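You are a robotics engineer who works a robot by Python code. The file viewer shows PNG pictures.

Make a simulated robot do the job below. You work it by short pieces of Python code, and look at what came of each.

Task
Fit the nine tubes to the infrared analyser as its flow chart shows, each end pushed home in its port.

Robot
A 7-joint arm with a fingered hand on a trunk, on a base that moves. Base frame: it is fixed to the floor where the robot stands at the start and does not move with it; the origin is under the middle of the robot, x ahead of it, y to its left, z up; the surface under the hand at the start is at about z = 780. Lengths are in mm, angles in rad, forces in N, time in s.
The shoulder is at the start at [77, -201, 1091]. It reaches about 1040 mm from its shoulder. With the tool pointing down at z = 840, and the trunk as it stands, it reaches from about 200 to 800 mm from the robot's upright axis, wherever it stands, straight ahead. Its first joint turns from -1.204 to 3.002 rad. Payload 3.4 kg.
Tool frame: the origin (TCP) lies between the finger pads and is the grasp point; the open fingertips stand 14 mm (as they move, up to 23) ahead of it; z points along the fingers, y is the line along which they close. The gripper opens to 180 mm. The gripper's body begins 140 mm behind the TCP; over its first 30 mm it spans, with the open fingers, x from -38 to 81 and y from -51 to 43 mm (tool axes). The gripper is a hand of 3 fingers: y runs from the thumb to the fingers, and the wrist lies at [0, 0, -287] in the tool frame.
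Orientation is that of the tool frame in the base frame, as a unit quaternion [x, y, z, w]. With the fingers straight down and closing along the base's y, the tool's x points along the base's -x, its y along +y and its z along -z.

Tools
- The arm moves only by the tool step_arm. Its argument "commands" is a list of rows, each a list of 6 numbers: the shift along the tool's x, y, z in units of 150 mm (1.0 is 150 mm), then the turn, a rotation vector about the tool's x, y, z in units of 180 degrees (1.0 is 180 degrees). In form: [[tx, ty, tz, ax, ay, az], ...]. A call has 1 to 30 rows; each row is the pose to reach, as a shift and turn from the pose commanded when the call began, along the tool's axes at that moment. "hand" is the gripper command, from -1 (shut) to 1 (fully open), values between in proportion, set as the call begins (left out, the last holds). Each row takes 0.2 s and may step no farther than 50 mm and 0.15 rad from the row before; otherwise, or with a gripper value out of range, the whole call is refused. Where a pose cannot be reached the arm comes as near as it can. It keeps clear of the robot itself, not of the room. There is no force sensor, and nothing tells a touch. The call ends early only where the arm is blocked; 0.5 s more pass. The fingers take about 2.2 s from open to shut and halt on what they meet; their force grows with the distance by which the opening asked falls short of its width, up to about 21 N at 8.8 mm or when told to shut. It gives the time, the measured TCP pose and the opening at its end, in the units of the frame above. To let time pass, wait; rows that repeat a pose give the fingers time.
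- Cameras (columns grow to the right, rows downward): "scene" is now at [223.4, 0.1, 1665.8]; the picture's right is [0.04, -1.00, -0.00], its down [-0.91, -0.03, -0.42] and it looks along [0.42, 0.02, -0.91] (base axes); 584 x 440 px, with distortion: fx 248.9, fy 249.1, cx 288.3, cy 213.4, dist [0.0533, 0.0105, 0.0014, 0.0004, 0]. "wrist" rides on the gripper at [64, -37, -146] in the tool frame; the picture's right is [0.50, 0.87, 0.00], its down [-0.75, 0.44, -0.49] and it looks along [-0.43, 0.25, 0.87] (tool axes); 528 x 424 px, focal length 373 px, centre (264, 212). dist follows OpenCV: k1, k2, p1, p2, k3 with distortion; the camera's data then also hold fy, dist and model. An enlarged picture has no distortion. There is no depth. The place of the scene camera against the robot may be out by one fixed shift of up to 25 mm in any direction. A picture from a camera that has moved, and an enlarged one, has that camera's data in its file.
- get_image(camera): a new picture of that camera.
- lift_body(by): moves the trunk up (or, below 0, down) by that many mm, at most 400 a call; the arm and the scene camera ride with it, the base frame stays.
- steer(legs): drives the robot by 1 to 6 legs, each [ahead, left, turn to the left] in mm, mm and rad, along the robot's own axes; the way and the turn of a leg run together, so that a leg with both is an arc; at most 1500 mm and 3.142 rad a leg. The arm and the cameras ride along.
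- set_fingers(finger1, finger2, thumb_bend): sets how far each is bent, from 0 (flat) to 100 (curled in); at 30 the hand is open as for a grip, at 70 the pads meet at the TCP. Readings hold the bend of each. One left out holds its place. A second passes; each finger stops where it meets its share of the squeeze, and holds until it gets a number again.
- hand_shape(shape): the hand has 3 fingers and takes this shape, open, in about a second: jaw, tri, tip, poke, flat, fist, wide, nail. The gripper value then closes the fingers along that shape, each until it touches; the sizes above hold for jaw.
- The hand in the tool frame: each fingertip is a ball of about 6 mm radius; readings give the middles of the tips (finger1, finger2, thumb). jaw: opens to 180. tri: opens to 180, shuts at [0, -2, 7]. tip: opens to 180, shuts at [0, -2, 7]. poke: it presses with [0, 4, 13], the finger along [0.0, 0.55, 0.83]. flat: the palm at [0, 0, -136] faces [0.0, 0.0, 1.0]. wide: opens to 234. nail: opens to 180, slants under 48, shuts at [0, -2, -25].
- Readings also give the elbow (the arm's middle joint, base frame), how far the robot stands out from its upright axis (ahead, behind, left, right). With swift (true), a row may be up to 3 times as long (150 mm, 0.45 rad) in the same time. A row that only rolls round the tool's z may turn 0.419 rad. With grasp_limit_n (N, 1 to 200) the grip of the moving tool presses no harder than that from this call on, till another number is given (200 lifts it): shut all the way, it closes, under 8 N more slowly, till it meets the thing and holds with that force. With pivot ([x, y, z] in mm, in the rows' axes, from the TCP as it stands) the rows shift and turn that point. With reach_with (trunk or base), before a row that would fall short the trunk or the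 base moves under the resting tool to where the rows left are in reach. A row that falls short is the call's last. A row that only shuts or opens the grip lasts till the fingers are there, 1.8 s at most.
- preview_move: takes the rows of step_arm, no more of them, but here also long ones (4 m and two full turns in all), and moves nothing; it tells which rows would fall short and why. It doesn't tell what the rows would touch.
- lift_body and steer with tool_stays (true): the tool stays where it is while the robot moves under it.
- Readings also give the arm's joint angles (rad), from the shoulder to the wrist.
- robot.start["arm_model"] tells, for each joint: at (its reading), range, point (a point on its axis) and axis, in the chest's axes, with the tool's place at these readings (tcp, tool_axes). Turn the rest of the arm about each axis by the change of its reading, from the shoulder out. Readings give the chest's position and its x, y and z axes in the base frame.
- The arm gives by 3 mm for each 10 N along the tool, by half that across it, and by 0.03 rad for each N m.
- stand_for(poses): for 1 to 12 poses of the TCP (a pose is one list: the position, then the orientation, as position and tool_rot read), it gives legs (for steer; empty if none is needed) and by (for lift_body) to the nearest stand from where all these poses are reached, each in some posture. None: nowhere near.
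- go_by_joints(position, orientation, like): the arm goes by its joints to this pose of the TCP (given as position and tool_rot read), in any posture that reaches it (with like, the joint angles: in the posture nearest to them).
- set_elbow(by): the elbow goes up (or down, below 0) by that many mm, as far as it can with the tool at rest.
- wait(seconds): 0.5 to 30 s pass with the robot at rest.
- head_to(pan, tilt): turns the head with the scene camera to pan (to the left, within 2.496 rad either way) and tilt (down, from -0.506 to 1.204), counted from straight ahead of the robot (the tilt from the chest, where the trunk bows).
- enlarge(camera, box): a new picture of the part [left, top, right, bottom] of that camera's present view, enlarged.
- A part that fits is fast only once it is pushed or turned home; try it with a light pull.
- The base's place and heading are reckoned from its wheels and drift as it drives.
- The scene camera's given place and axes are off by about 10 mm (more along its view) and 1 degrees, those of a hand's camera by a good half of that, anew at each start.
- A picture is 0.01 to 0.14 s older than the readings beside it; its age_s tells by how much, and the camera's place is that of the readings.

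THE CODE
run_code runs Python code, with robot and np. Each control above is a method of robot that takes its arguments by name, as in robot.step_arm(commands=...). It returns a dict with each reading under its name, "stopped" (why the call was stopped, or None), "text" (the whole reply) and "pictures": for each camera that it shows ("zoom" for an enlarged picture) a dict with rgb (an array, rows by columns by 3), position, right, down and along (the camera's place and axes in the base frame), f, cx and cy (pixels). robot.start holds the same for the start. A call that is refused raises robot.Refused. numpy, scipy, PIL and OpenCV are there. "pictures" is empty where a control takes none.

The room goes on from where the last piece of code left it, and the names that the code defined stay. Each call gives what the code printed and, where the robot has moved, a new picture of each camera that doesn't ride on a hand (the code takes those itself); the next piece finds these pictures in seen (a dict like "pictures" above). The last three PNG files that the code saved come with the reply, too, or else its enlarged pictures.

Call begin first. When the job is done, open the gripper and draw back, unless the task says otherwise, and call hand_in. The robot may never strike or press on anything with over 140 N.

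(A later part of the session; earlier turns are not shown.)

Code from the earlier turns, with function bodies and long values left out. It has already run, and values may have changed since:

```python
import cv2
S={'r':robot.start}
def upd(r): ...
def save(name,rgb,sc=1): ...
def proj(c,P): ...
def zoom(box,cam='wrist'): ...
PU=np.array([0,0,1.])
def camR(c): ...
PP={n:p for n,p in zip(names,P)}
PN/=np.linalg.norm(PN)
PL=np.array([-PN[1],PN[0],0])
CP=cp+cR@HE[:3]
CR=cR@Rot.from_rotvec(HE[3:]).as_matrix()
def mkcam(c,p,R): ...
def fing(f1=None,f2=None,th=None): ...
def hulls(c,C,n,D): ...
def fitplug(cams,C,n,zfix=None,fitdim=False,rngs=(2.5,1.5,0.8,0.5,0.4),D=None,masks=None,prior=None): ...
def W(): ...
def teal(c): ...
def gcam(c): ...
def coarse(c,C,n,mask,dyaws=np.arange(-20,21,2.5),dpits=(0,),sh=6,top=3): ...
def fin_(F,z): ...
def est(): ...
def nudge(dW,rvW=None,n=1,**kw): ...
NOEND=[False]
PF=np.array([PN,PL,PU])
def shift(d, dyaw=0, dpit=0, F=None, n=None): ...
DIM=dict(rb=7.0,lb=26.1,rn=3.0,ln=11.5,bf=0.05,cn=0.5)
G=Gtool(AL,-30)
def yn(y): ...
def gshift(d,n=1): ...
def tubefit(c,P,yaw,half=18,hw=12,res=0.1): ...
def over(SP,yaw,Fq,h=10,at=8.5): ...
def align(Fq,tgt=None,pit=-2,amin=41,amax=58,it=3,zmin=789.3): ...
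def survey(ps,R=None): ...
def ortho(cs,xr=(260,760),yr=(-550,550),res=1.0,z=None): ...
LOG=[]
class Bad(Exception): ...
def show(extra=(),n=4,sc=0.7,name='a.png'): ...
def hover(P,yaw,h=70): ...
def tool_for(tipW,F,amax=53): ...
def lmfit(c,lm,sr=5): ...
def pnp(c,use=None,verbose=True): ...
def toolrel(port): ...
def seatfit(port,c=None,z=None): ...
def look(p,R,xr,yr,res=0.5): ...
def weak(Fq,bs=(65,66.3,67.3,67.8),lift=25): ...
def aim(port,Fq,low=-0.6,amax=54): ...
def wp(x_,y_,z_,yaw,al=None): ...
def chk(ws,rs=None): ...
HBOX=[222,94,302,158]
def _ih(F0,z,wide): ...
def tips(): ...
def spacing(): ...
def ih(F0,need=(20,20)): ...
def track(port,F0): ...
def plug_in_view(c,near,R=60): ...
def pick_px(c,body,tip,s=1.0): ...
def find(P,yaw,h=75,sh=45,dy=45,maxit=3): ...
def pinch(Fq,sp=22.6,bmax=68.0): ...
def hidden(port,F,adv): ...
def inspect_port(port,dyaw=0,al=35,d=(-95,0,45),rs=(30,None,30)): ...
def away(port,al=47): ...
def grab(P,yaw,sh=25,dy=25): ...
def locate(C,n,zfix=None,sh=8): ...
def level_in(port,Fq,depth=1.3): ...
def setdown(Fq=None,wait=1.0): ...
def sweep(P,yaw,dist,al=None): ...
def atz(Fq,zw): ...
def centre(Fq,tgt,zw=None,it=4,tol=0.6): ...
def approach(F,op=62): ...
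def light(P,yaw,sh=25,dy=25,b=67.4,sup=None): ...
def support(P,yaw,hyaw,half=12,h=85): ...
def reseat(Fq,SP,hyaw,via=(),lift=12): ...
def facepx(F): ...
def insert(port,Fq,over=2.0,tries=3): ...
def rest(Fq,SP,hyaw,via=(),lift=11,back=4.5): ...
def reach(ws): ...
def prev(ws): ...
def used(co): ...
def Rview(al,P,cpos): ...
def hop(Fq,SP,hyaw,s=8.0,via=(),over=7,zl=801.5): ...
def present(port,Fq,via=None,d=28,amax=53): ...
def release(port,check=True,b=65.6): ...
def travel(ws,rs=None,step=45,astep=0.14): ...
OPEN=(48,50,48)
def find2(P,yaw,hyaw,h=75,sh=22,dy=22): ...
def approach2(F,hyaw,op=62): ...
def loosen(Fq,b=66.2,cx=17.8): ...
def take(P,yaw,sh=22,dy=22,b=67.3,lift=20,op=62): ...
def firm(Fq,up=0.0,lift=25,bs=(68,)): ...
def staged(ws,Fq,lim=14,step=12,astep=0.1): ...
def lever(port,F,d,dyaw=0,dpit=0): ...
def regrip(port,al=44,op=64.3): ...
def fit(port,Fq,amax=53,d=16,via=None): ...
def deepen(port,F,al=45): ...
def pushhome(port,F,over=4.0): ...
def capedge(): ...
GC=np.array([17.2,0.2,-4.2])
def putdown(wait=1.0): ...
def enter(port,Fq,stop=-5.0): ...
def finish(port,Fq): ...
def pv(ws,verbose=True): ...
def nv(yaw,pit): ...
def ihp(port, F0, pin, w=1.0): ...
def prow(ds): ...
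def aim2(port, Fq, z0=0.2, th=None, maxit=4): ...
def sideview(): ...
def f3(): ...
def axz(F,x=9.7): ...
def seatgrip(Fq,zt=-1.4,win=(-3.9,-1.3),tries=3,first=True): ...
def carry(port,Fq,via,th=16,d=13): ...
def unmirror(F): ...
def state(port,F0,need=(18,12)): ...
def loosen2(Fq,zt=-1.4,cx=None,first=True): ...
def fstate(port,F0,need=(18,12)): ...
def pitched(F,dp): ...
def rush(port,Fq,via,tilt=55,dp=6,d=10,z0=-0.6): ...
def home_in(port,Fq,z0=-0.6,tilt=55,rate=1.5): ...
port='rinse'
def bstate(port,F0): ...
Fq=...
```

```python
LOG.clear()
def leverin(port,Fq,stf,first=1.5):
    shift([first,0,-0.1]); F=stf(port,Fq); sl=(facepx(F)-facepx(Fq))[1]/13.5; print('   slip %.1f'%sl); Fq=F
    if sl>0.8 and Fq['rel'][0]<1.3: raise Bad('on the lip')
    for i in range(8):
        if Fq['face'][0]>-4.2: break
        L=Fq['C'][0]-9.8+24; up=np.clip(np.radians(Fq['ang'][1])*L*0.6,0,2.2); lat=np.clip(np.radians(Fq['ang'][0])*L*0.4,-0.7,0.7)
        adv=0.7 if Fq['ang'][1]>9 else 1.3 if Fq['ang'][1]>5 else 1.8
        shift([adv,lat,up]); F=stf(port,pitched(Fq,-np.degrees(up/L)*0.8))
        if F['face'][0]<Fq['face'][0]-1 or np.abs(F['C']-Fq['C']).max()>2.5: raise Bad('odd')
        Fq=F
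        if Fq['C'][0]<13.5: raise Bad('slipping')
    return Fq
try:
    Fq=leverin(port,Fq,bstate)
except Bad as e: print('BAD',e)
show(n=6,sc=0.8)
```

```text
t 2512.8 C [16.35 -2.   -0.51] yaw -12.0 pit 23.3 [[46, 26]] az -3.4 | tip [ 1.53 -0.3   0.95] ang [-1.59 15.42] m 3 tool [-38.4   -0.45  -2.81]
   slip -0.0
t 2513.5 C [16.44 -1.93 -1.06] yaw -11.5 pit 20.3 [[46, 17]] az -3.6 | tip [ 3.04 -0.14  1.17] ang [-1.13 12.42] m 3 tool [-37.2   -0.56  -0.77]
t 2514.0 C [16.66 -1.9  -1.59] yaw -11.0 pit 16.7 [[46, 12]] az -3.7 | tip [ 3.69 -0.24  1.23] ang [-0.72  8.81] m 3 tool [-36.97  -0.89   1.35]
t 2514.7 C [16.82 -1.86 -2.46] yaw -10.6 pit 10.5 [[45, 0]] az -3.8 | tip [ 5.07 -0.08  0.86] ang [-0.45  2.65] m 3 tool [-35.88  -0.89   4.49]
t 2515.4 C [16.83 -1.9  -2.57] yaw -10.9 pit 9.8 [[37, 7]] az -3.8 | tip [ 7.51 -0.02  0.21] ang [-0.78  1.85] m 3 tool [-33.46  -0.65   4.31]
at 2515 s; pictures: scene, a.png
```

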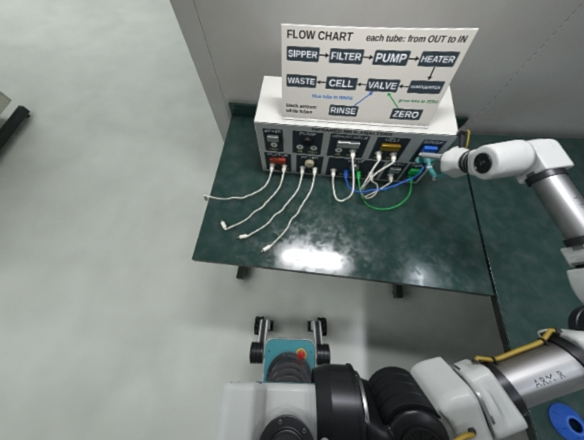

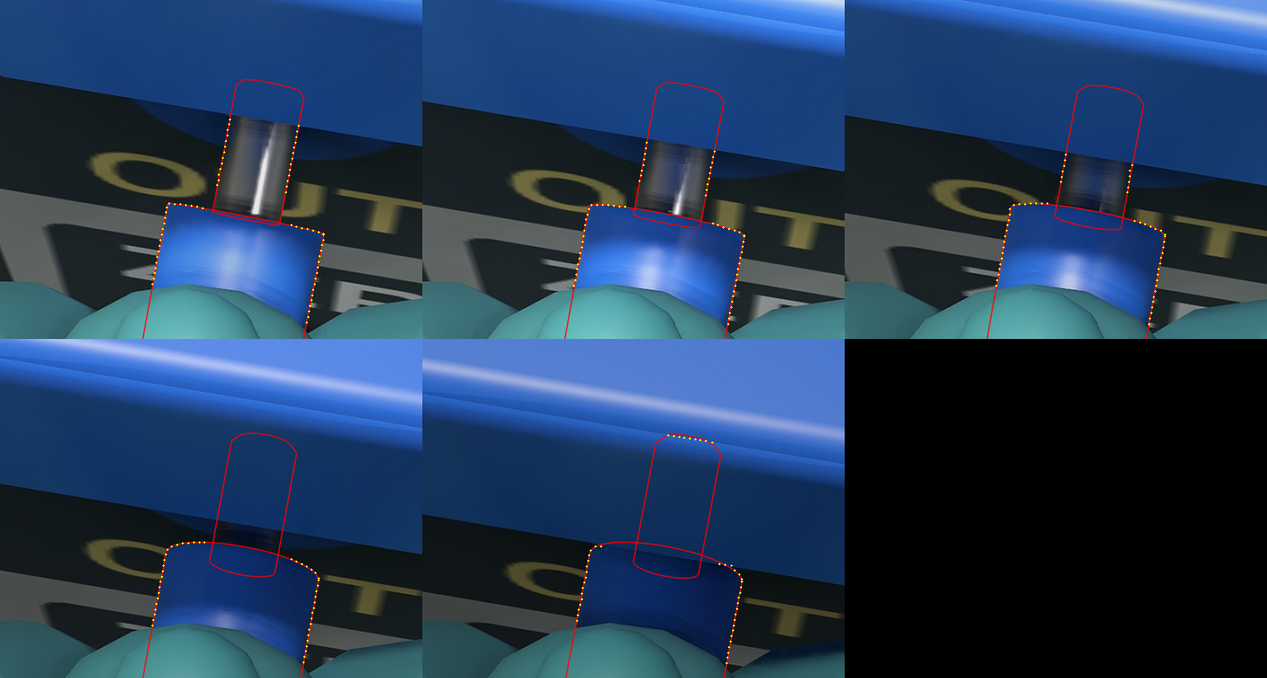

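```python
LOG.clear()
try:
    RG=Fq['R']@G; pin=Fq['p']+RG@(Fq['C']-7*Fq['n']); shift([2.0,-0.1,0.4],0,8,dict(p=Fq['p'],tipW=pin),n=3)
    Fq=track(port,dict(C=np.array([16.8,-1.9,-3.6]),n=nv(-10.5,1)))
    if Fq['face'][0]<-3.5: raise Bad('check')
    F=pushhome(port,Fq); F=release(port)
except Bad as e: print('BAD',e)
show(n=3,sc=1.0)
```

```text
face [-1.44  0.4  -1.01] ang [-0.09  2.09] tool [-31.45  -0.54   2.41] C [16.92 -1.82 -3.81] [[42, 0]] 1
[ 13.01 -12.05   0.23   9.59   9.79  -2.  ]
rinse seat: face [-0.48  0.02  0.09] ang [-0.22  0.28] [[138, 0]] marks 3
at 2525 s; pictures: scene, a.png
```

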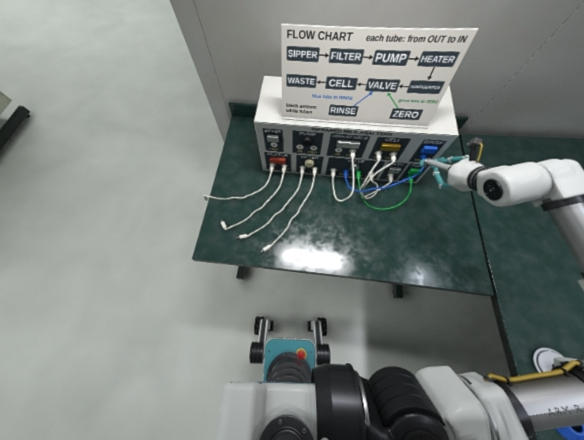

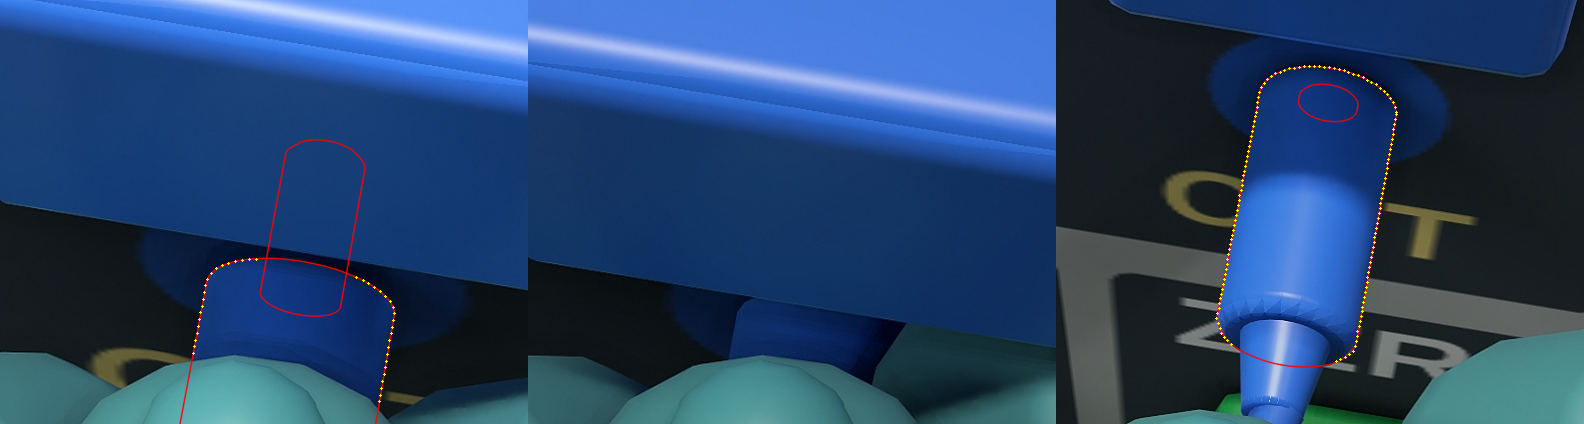

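```python
away(port)
if S['r']['chest position'][2]<1110: upd(robot.lift_body(by=1125-S['r']['chest position'][2]))
travel([wp(540,-200,1040,0,55),wp(520,100,1020,0,60)],OPEN)
vs=survey([(520,200,960),(520,340,960),(540,480,960)])
save('a.png',ortho(vs,xr=(330,740),yr=(40,640),res=0.5)); save('b.png',np.hstack([v['rgb'] for v in vs]),1.0)
```

```text
chk [100.79 202.59 277.01  -0.     0.48]
every row is in reach
at 2536 s; pictures: scene, a.png, b.png
```

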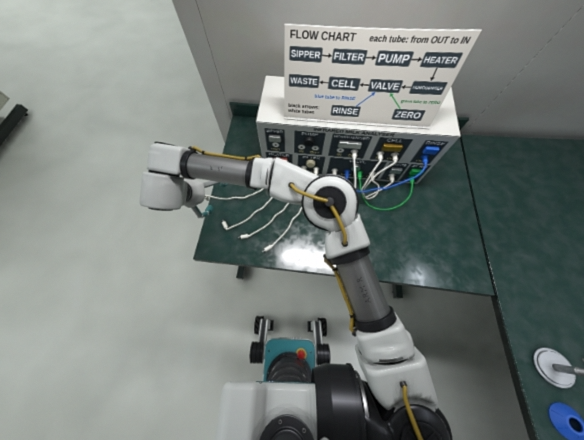

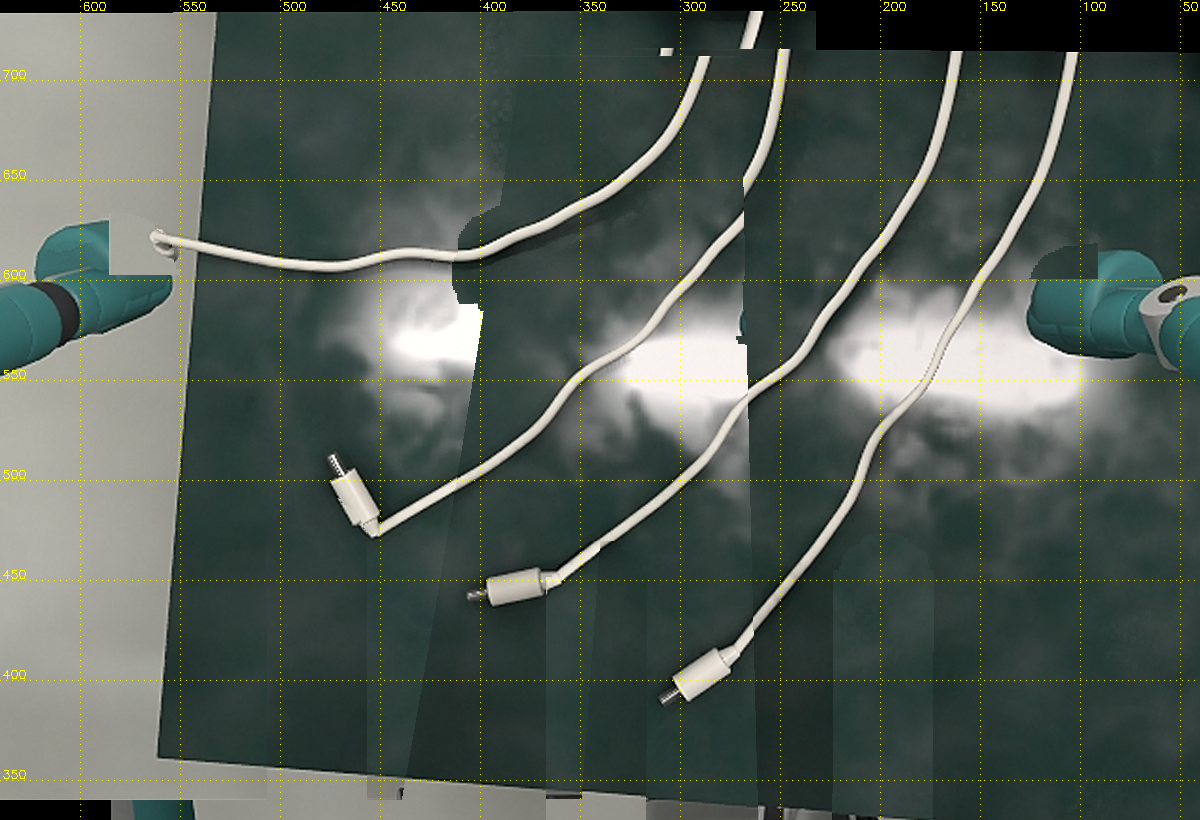

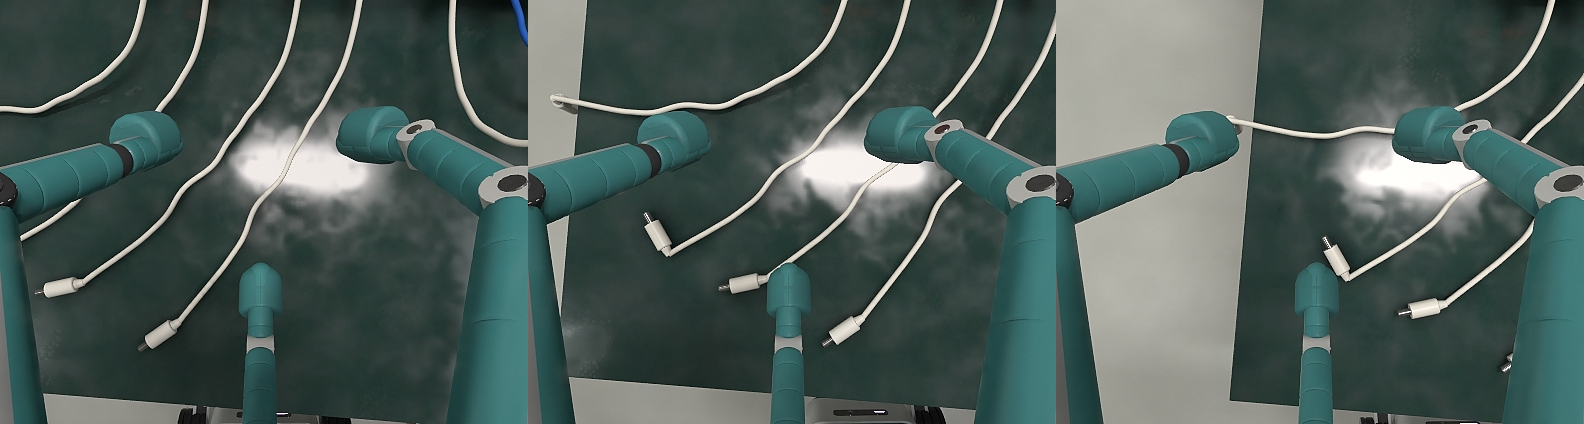

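```python
LOG.clear(); port='hin'
try:
    travel([hover((609,495),40,85)],OPEN)
    SP,SY=support((609,495),85,40,half=12)
    Fq=take((491,463),28,b=67,lift=12); S['Fq']=Fq
except Bad as e: print('BAD',e)
show(n=3,extra=[W()['rgb']],sc=0.8)
```

```text
chk [132.99  44.78 226.41  -0.     0.26]
every row is in reach
tube [609.85 494.93 780.85] yaw 83.6 dia 4.9 inl 1.00
plug [492.86 462.19 784.85] yaw 29.6 pit 0.2 [[124, 45]]
ih C [18.31  1.08 -6.07] yaw -0.1 pit 0.1 [[44, 38]] tips mid [13.89 -0.1   2.97] sp 40.4
ih C [17.25  0.09 -4.42] yaw -0.1 pit 0.2 [[42, 41]] tips mid [13.89 -0.1   2.97] sp 40.4
  centred [17.22  0.09 -4.33]
  tcp [477.98 453.81 789.67]
ih C [16.74 -0.32 -4.52] yaw 0.3 pit 0.0 [[41, 39]] tips mid [10.14 -0.56 -0.94] sp 22.5
ih C [16.86 -0.28 -5.11] yaw 1.5 pit 0.1 [[39, 28]] tips mid [10.14 -0.56 -0.94] sp 22.5
at 2549 s; pictures: scene, a.png
```

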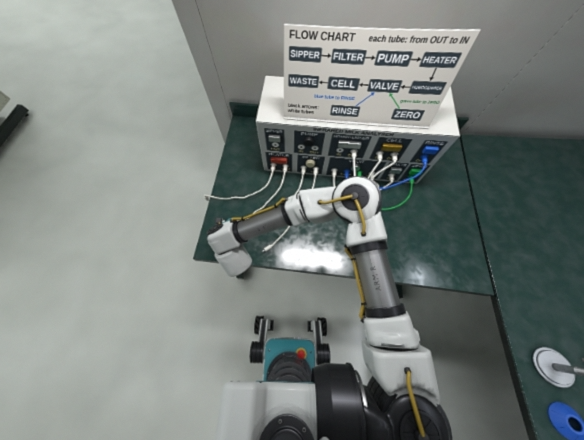

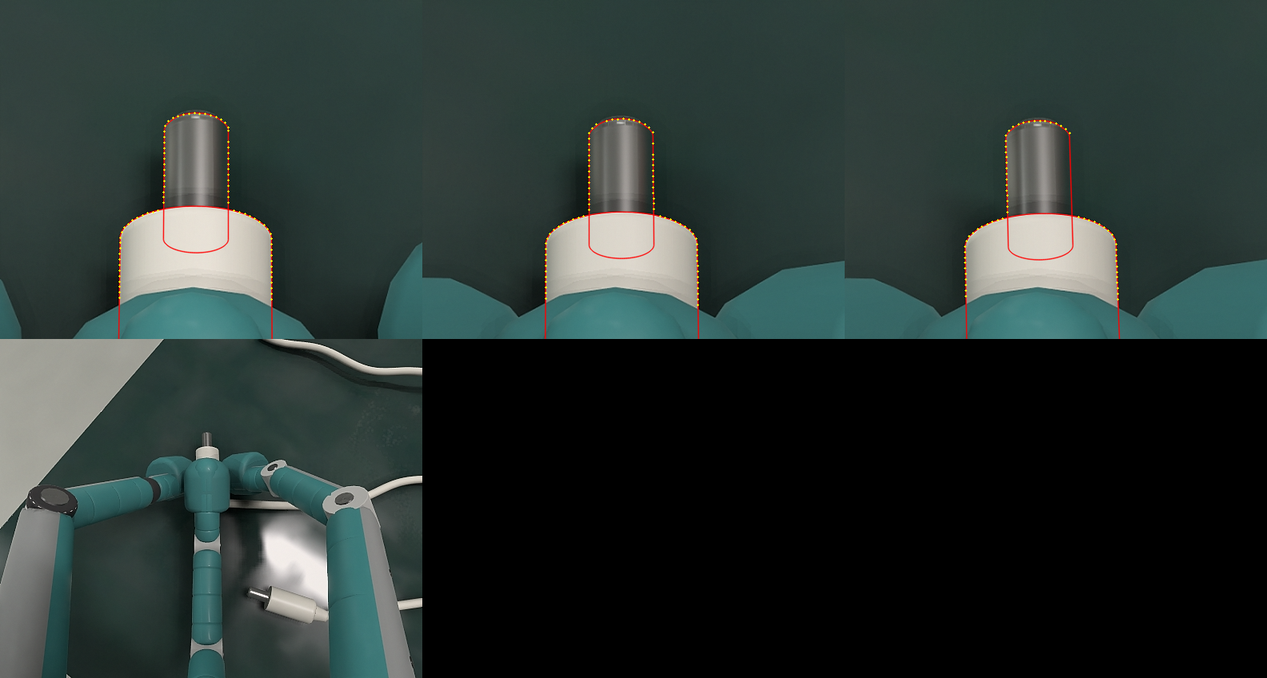

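```python
try:
    Fq=staged([wp(545,478,804,38)],Fq,lim=14)
    Fq=hop(Fq,SP,40,s=7.0,over=5,zl=807); S['Fq']=Fq
    Fq=seatgrip(Fq,zt=-1.6)
except Bad as e: print('BAD',e)
show(n=5,extra=[W()['rgb']],sc=0.8)
```

```text
ih C [16.86 -0.28 -5.33] yaw 1.2 pit 0.1 [[39, 41]] tips mid [10.14 -0.56 -0.94] sp 22.5
chk [138.63  17.96 166.68  -0.     0.43]
every row is in reach
ih C [16.85 -0.27 -5.38] yaw 1.2 pit 0.1 [[39, 24]] tips mid [10.14 -0.56 -0.94] sp 22.5
ih C [17.94 -3.85 -7.98] yaw -18.1 pit -10.5 [[26, 34]] tips mid [10.8  -0.97 -0.46] sp 26.3
ih C [18.78 -2.37 -2.83] yaw -19.3 pit -10.1 [[43, 32]] tips mid [10.18  0.15  0.13] sp 26.0
ih C [18.94 -2.22 -3.38] yaw -17.3 pit -11.9 [[43, 32]] tips mid [ 9.9  -0.24  0.27] sp 26.8
  tcp z 791.3 axis z -1.3
ih C [18.51 -2.63 -4.7 ] yaw -7.0 pit -7.9 [[47, 31]] tips mid [ 9.65 -1.27 -2.28] sp 21.1
  closed: axis z -3.5 [67.0, 81.0, 69.0]
at 2561 s; pictures: scene, a.png
```

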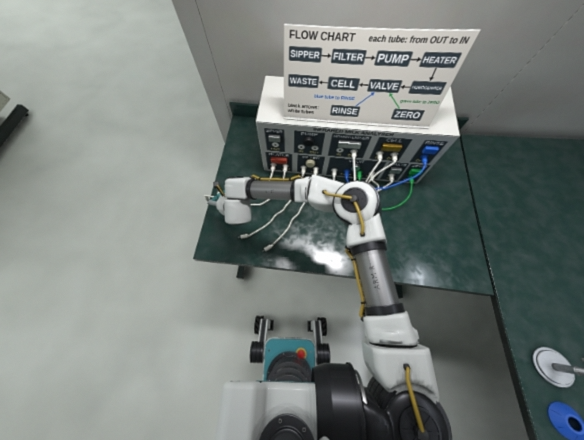

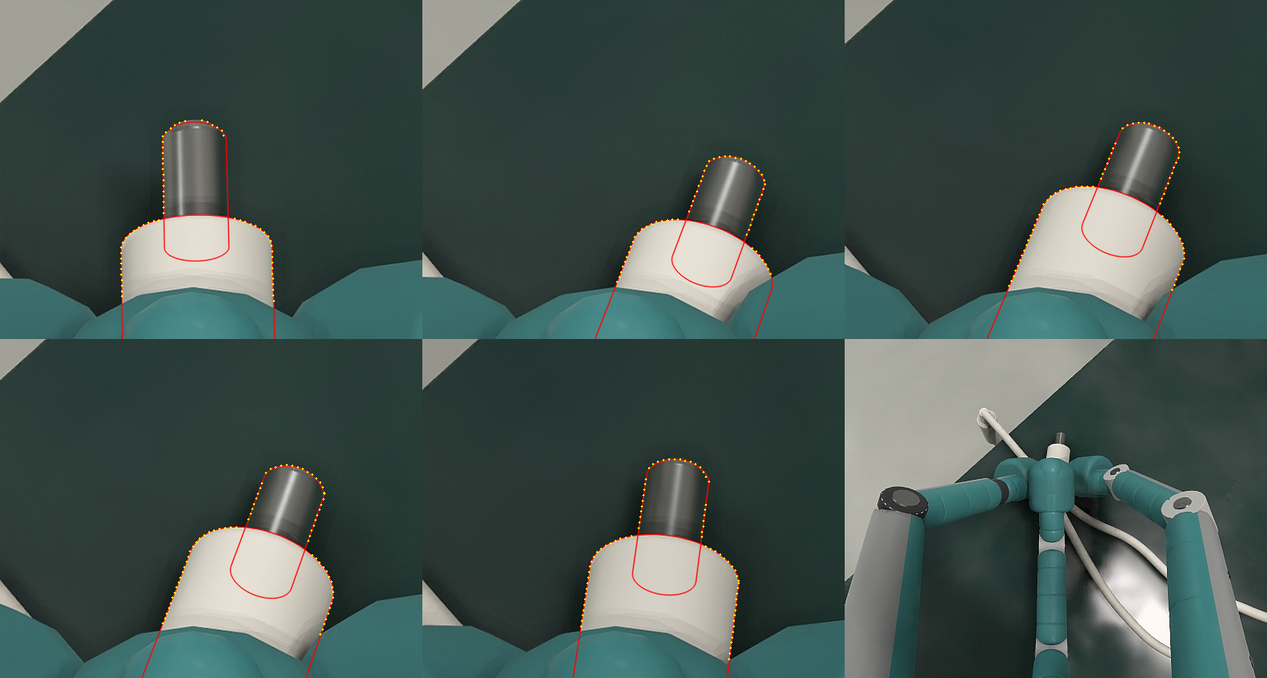

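```python
def fstate(port,F0,need=(18,10),az0=None):
    z=zoom(HBOX); c=W(); z=gcam(z); m=teal(z); NOEND[0]=True; az0=S.get('az',-3.4) if az0 is None else az0
    pr=lambda C,n:[(C[2]-n[2]/n[0]*(C[0]-9.7)-az0)*0.22]
    def sc(F): return F['inl'][0][0]+0.6*F['inl'][0][1]-4*max(0,abs(axz(F)-az0)-0.8)
    def tryfit(C,n,rn):
        try: return [fitplug([z],C,n,rngs=rn,masks=[m],prior=pr)]
        except ValueError: return []
    try:
        Fs=tryfit(F0['C'],F0['n'],(0.7,0.45,0.3,0.25))+tryfit(F0['C'],F0['n'],(1.6,1.0,0.6,0.4,0.25))
        if not Fs or max(map(sc,Fs))<60:
            for s_,C,n in coarse(z,F0['C'],F0['n'],m,dyaws=np.arange(-12,13,3),dpits=(-8,0,8),sh=5,top=4): Fs+=tryfit(C,n,(1.0,0.6,0.4,0.25))
    finally: NOEND[0]=False
    if not Fs: LOG.append(z['rgb']); raise Bad('no plug')
    F=fin_(max(Fs,key=sc),z); LOG.append(F['im'])
    if F['inl'][0][0]<need[0] or F['inl'][0][1]<need[1]: print(F['C'],F['inl']); raise Bad('poor fit')
    if F['pit']>19: F=unmirror(F)
    c,ob,dx=pnp(c,verbose=False); R=camR(c)@CR.T; p=c['position']-R@CP
    RG=R@G; tip=p+RG@(F['C']+24.6*F['n']); n=RG@F['n']
    F.update(p=p,R=R,tipW=tip,nW=n,rel=PF@(tip-PP[port]),ang=np.degrees([np.arctan2(n@PL,n@PN),np.arcsin(n[2])]),c=c,nob=len(ob),tool=PF@(p-PP[port]),t=S['r']['t'],face=PF@(tip-11.55*n-PP[port]))
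    print('t %.1f C'%F['t'],F['C'],'yaw %.1f pit %.1f'%(F['yaw'],F['pit']),F['inl'],'az %.1f | tip'%axz(F),F['rel'],'ang',F['ang'],'m',len(ob),'tool',F['tool']); S['Fq']=F; return F
def home_in(port,Fq,z0=-0.4,tilt=53):
    hist=[(Fq['t'],Fq['pit'])]; rate=0.5
    for i in range(6):
        L=np.linalg.norm(Fq['C']+24.6*Fq['n']-[9.8,0,-3]); up=np.radians(rate)*L
        e=np.array([-3.6,0,z0-up*1.6])-Fq['rel']; al=np.degrees(np.arcsin(-Fq['R'][2,2])); dpi=np.clip(max(-Fq['ang'][1],al-tilt),-6,6) if i==0 else 0
        shift(e*([1,1,1] if i==0 else [0.85,0.8,0.8]),-Fq['ang'][0] if abs(Fq['ang'][0])>1.5 and i<2 else 0,dpi,Fq,n=2 if i==0 else 1)
        F=fstate(port,pitched(Fq,rate*0.7)); jump=abs(F['pit']-Fq['pit'])>1.5+2.5*(F['t']-Fq['t']); Fq=F; hist.append((F['t'],F['pit']))
        h=np.array(hist[-4:]); rate=float(np.clip(np.median([(h[b,1]-h[a,1])/(h[b,0]-h[a,0]) for a in range(len(h)) for b in range(a+1,len(h))]),0,3)); up=np.radians(rate)*L
        e=np.array([-0.6,0,z0-up*0.8])-Fq['rel']; print('   rate %.1f'%rate,e,'jump' if jump else '')
        if not jump and(Fq['ang'][1]>23 or abs(axz(Fq)+3.3)>3.8): raise Bad('steep')
        if not jump and np.abs(e[1:]).max()<1.2 and 1.2<e[0]<5 and Fq['nob']>=2: break
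    else: raise Bad('aim')
    e=e*[1,0.85,0.85]; prow([e*[0.4,1,1],e,e+[1.5,0,0],e+[2.8,0,0.1]])
    F=fstate(port,pitched(Fq,rate),need=(15,0)); print('   slip %.1f'%((facepx(F)-facepx(Fq))[1]/13.5)); return F
def fst0(port,F): return fstate(port,F,need=(15,0))
LOG.clear(); S['az']=axz(Fq)
try:
    Fq=rush(port,Fq,[wp(598,486,812,40),wp(580,455,850,32),wp(570,370,910,14),wp(590,250,950,2),wp(630,110,955,0)],dp=3,tilt=53)
except Bad as e: print('BAD',e)
Fq=S['Fq']; show(n=5,extra=[W()['rgb']],sc=0.9)
```

```text
chk [ 19.68  11.33 160.52  -0.     0.43]
every row is in reach
t 2565.7 C [18.15 -2.79 -5.19] yaw -5.4 pit -10.0 [[44, 24]] az -3.7 | tip [-10.77  -0.57  -3.64] ang [ 1.71 -4.86] m 6 tool [-54.01  -0.79   1.98]
t 2567.4 C [18.1  -2.77 -5.15] yaw -5.3 pit -9.7 [[44, 28]] az -3.7 | tip [-3.05  0.22 -0.28] ang [0.09 0.21] m 5 tool [-46.55   1.25   1.56]
   rate 0.2 [ 2.45 -0.22 -0.4 ] 
t 2568.6 C [18.09 -2.91 -4.82] yaw -6.0 pit -8.8 [[44, 30]] az -3.5 | tip [ 1.8   0.28 -0.76] ang [-0.58  1.13] m 3 tool [-41.64   1.73   0.35]
   slip -0.2
at 2569 s; pictures: scene, a.png
```

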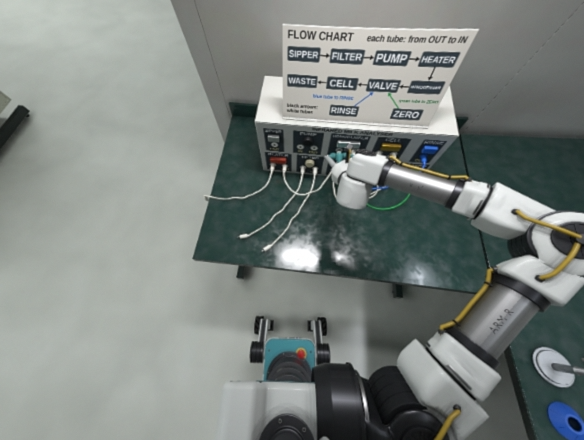

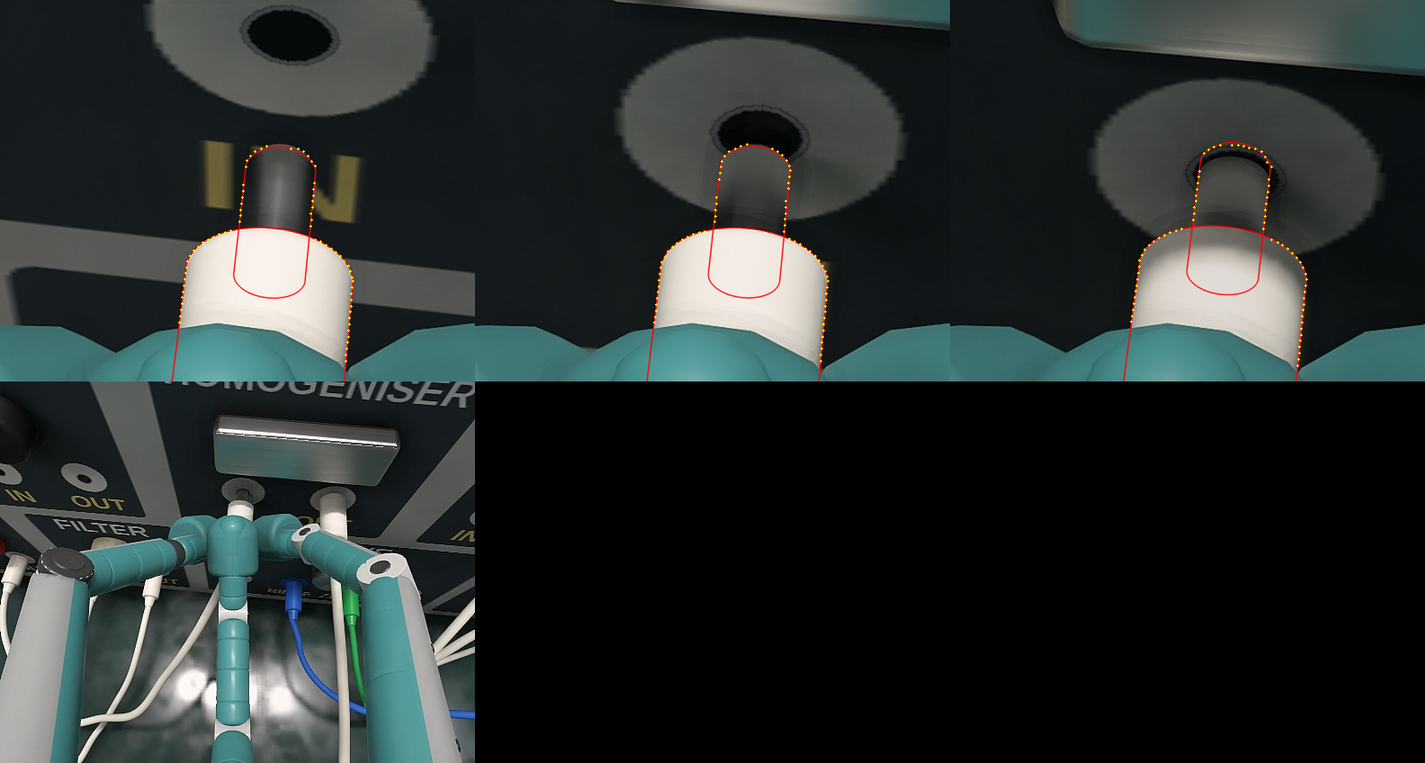

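```python
LOG.clear()
try:
    Fq=leverin(port,Fq,fst0); ok=finish(port,Fq)
except Bad as e: print('BAD',e)
show(n=6,sc=0.8)
```

```text
t 2569.2 C [18.08 -2.85 -4.82] yaw -5.5 pit -8.4 [[45, 16]] az -3.6 | tip [ 3.61  0.08 -0.31] ang [-0.1   1.56] m 3 tool [-39.81   1.27   0.6 ]
   slip -0.1
t 2569.9 C [18.07 -2.88 -4.73] yaw -5.8 pit -7.8 [[46, 14]] az -3.6 | tip [ 4.86  0.21 -0.44] ang [-0.4   2.07] m 3 tool [-38.52   1.56   0.19]
t 2570.4 C [18.06 -2.83 -4.99] yaw -5.6 pit -9.7 [[44, 6]] az -3.6 | tip [ 6.06  0.33 -0.75] ang [-0.18  0.19] m 2 tool [-37.37   1.53   0.94]
t 2570.9 C [18.03 -2.87 -4.82] yaw -6.0 pit -8.3 [[45, 9]] az -3.6 | tip [ 7.9   0.2  -0.44] ang [-0.48  1.6 ] m 2 tool [-35.47   1.55   0.48]
face [-0.55  0.08 -0.56] ang [-0.9   2.44] tool [-30.97   0.46   2.88] C [17.23 -0.18 -4.6 ] [[41, 0]] 3
face [-0.34  0.14 -0.61] ang [-0.83  3.12] tool [-29.38  -0.51   0.62] C [15.93  0.81 -2.51] [[39, 0]] 4
face [-0.53 -0.15 -0.97] ang [1.99 3.61] tool [-29.01   0.11   1.01] C [15.35 -0.73 -3.35] [[36, 0]] 5
[  9.46 -10.14   0.07  11.64  12.21  -2.14]
hin seat: face [-0.43 -0.04 -0.02] ang [-0.02  0.03] [[139, 0]] marks 7
hin LATCHED
at 2584 s; pictures: scene, a.png
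```

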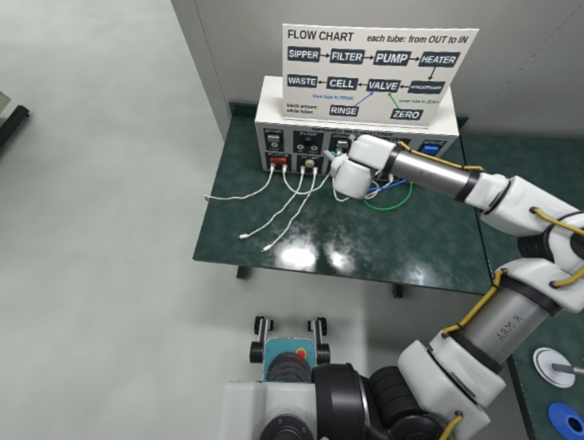

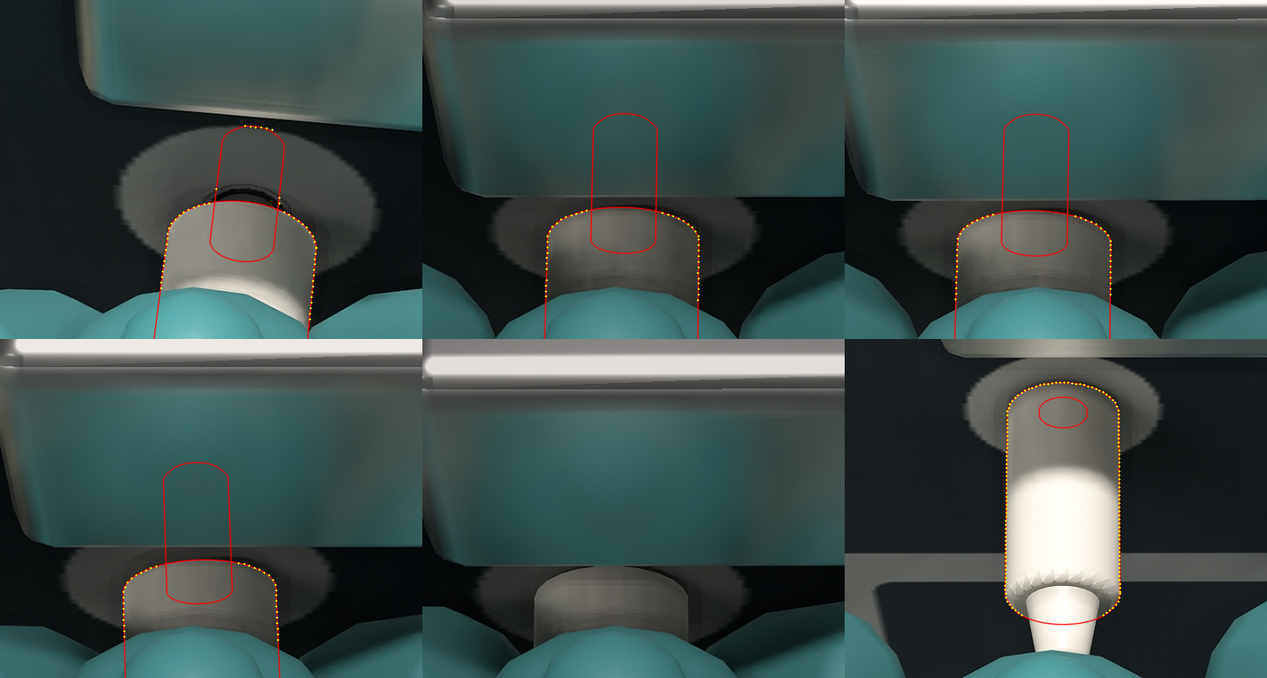

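```python
away(port)
if S['r']['chest position'][2]<1110: upd(robot.lift_body(by=1125-S['r']['chest position'][2]))
travel([wp(560,250,1030,0,52),wp(590,440,900,10,47)],OPEN)
sweep((635,452),10,135)
vs=survey([(500,270,960),(500,450,960)])
save('a.png',ortho(vs,xr=(330,720),yr=(80,640),res=0.5))
```

```text
chk [105.59  74.43 261.71  -0.     0.32]
every row is in reach
at 2615 s; pictures: scene, a.png
```

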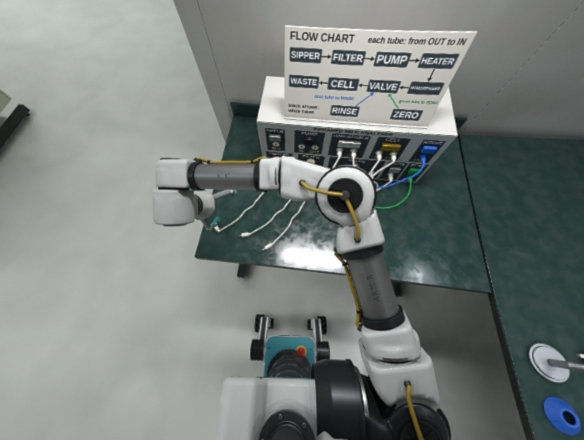

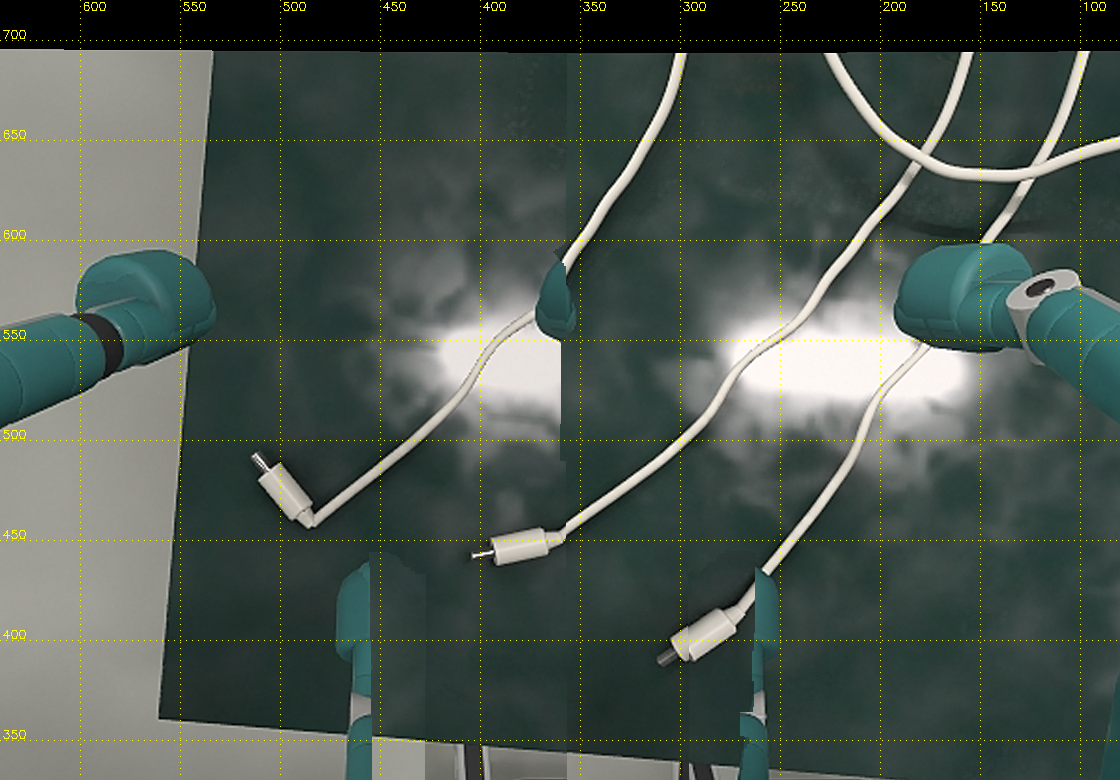

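```python
def takeback(P,yaw,cx=19.4,sh=22,dy=22):
    global GC
    g0=GC.copy(); GC=np.array([cx,0.2,-3.9])
    try: F=find(P,yaw,sh=sh,dy=dy); Fq=approach(F,62)
    finally: GC=g0
    print('  tcp',est()[0])
    for b_ in(66,67,68): fing(b_,None,b_)
    Fq=ih(dict(C=Fq['C']-[0.7,0,0],n=Fq['n']),need=(15,8)); S['Fq']=Fq; return Fq
LOG.clear(); port='pout'
try:
    travel([hover((475,498),40,80)],OPEN)
    Fq=takeback((475,498),40)
    nudge([0,0,20],n=4); Fq=ih(Fq,need=(15,8)); print(axz(Fq)); upd(robot.wait(seconds=2)); Fq=ih(Fq,need=(15,8)); print(axz(Fq)); S['Fq']=Fq
except Bad as e: print('BAD',e)
show(n=3,extra=[W()['rgb']],sc=0.8)
```

```text
chk [225.5   39.78 227.05  -0.     0.29]
every row is in reach
plug [474.99 498.   785.11] yaw 39.4 pit -0.2 [[124, 41]]
ih C [18.85 -0.23 -5.19] yaw -0.1 pit -0.0 [[45, 38]] tips mid [13.96 -0.4   3.65] sp 42.1
ih C [19.53  0.13 -3.51] yaw -0.2 pit -0.1 [[50, 42]] tips mid [13.96 -0.4   3.65] sp 42.1
  centred [19.86  0.14 -4.36]
  tcp [459.94 484.77 789.68]
ih C [18.93 -0.87 -4.78] yaw 1.3 pit 0.0 [[45, 38]] tips mid [ 9.39 -0.96 -1.91] sp 20.3
ih C [18.41 -1.35 -5.54] yaw 1.2 pit 0.2 [[42, 39]] tips mid [ 9.71 -1.58 -2.02] sp 21.6
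-5.563035175595352
ih C [18.4  -1.35 -5.52] yaw 1.2 pit 0.2 [[42, 38]] tips mid [ 9.71 -1.58 -2.02] sp 21.6
-5.542203789927401
at 2629 s; pictures: scene, a.png
```

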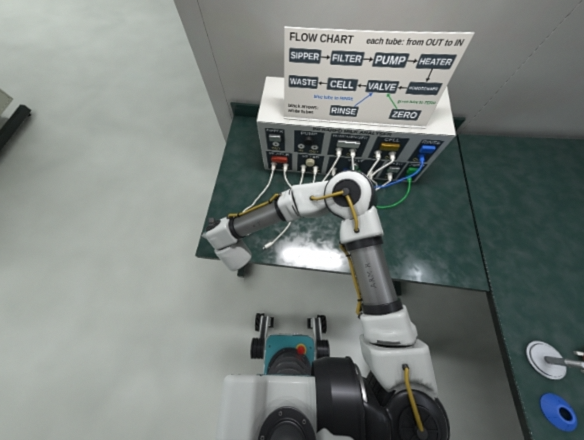

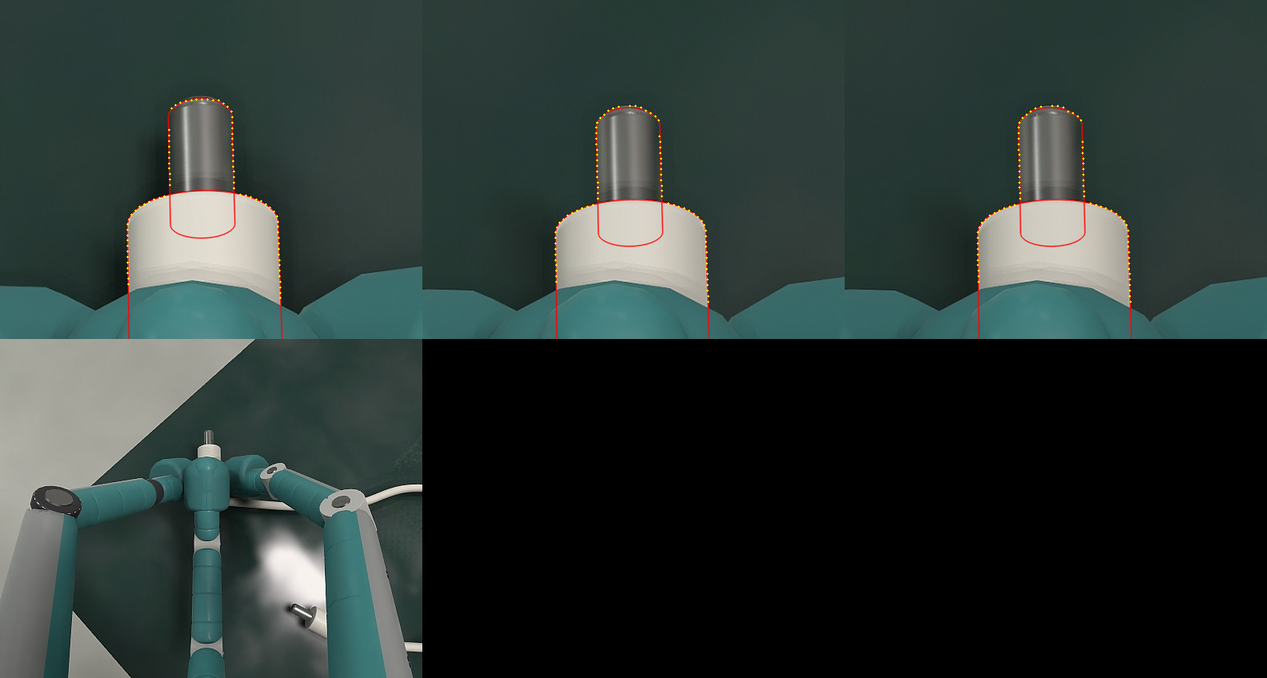

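```python
LOG.clear(); S['az']=axz(Fq)
try:
    ws=[wp(555,470,840,36),wp(570,385,905,16)]
    r=pv(chk(ws))
    if 'every row' not in r['text']: raise Bad('reach')
    Fq=staged(ws,Fq,lim=5,step=22,astep=0.12)
    Fq=rush(port,Fq,[wp(595,290,950,4),wp(635,180,955,-2)],dp=1.5,tilt=53)
except Bad as e: print('BAD',e)
Fq=S['Fq']; show(n=5,extra=[W()['rgb']],sc=0.9)
```

```text
chk [150.17  32.79 181.39  -0.     0.43]
every row is in reach
ih C [18.43 -1.38 -5.72] yaw 1.1 pit -0.1 [[42, 37]] tips mid [ 9.35 -1.81 -2.5 ] sp 22.1
ih C [18.37 -1.38 -5.65] yaw 1.0 pit -1.0 [[42, 40]] tips mid [ 8.94 -1.38 -2.12] sp 21.1
chk [ 20.24 131.92 190.99  -0.     0.56]
every row is in reach
t 2635.4 C [18.46 -1.4  -5.75] yaw 1.2 pit -0.8 [[42, 33]] az -5.6 | tip [-10.58  -1.55  -1.77] ang [ 0.26 -1.12] m 6 tool [-53.58   0.04   4.55]
t 2636.2 C [18.43 -1.4  -5.68] yaw 1.2 pit -0.8 [[42, 37]] az -5.6 | tip [-3.69  0.15  0.01] ang [ 0.1  -0.11] m 4 tool [-46.75   1.83   5.52]
   rate 0.0 [ 3.09 -0.15 -0.61] 
t 2637.4 C [18.31 -1.47 -5.7 ] yaw 1.0 pit -1.4 [[42, 21]] az -5.5 | tip [ 2.29  0.2  -0.33] ang [ 0.03 -0.68] m 4 tool [-40.67   1.95   5.43]
   slip 0.2
at 2637 s; pictures: scene, a.png
```

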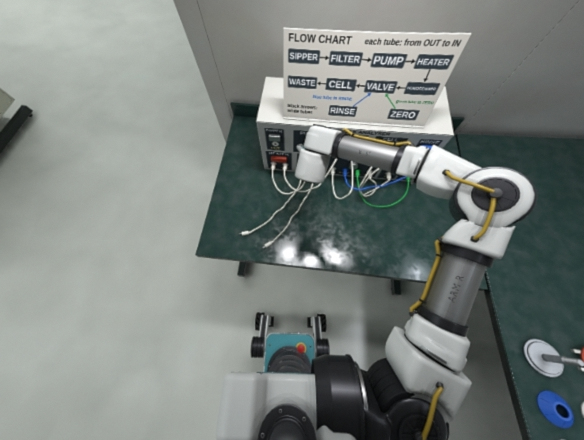

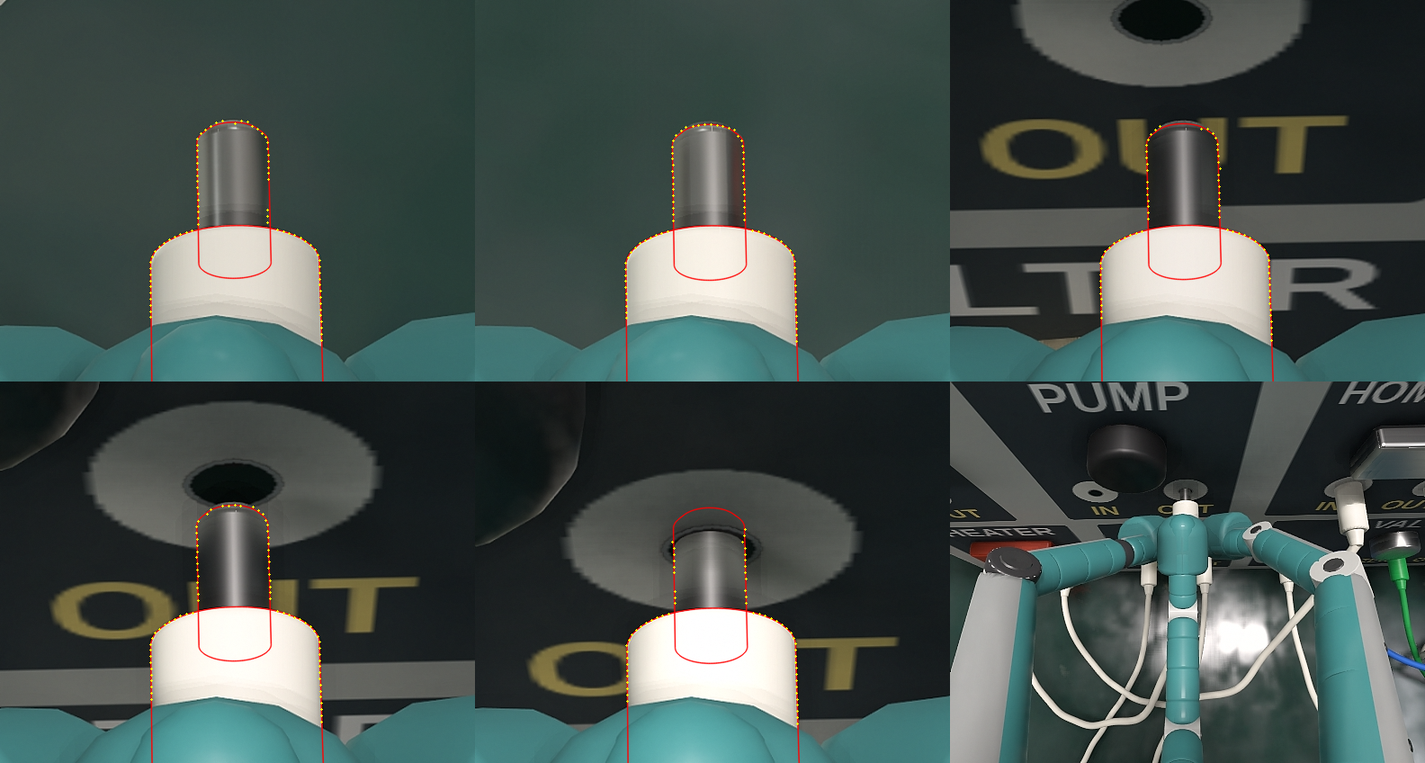

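```python
c,ob,dx=pnp(W(),verbose=False); z=zoom([130,10,300,146]); z=mkcam(z,c['position'],camR(c)); im=z['rgb'].copy()
im=np.clip((im/255.)**0.6*255,0,255).astype(np.uint8); mid=(PP['pin']+PP['pout'])/2
for d,col in((0,(255,0,0)),(14,(0,255,0)),(20,(0,255,255))):
    for a in np.linspace(0,2*np.pi,40):
        u=proj(z,mid+[0,0,30]-d*PN+17*(np.cos(a)*PL+np.sin(a)*PU)); cv2.circle(im,(int(u[0]),int(u[1])),1,col,-1)
save('a.png',im,2.0)
sc=robot.enlarge(camera='scene',box=[290,125,340,175])['pictures']['zoom']; save('b.png',sc['rgb'],1.2)
```

```text
at 2637 s; pictures: a.png, b.png
```

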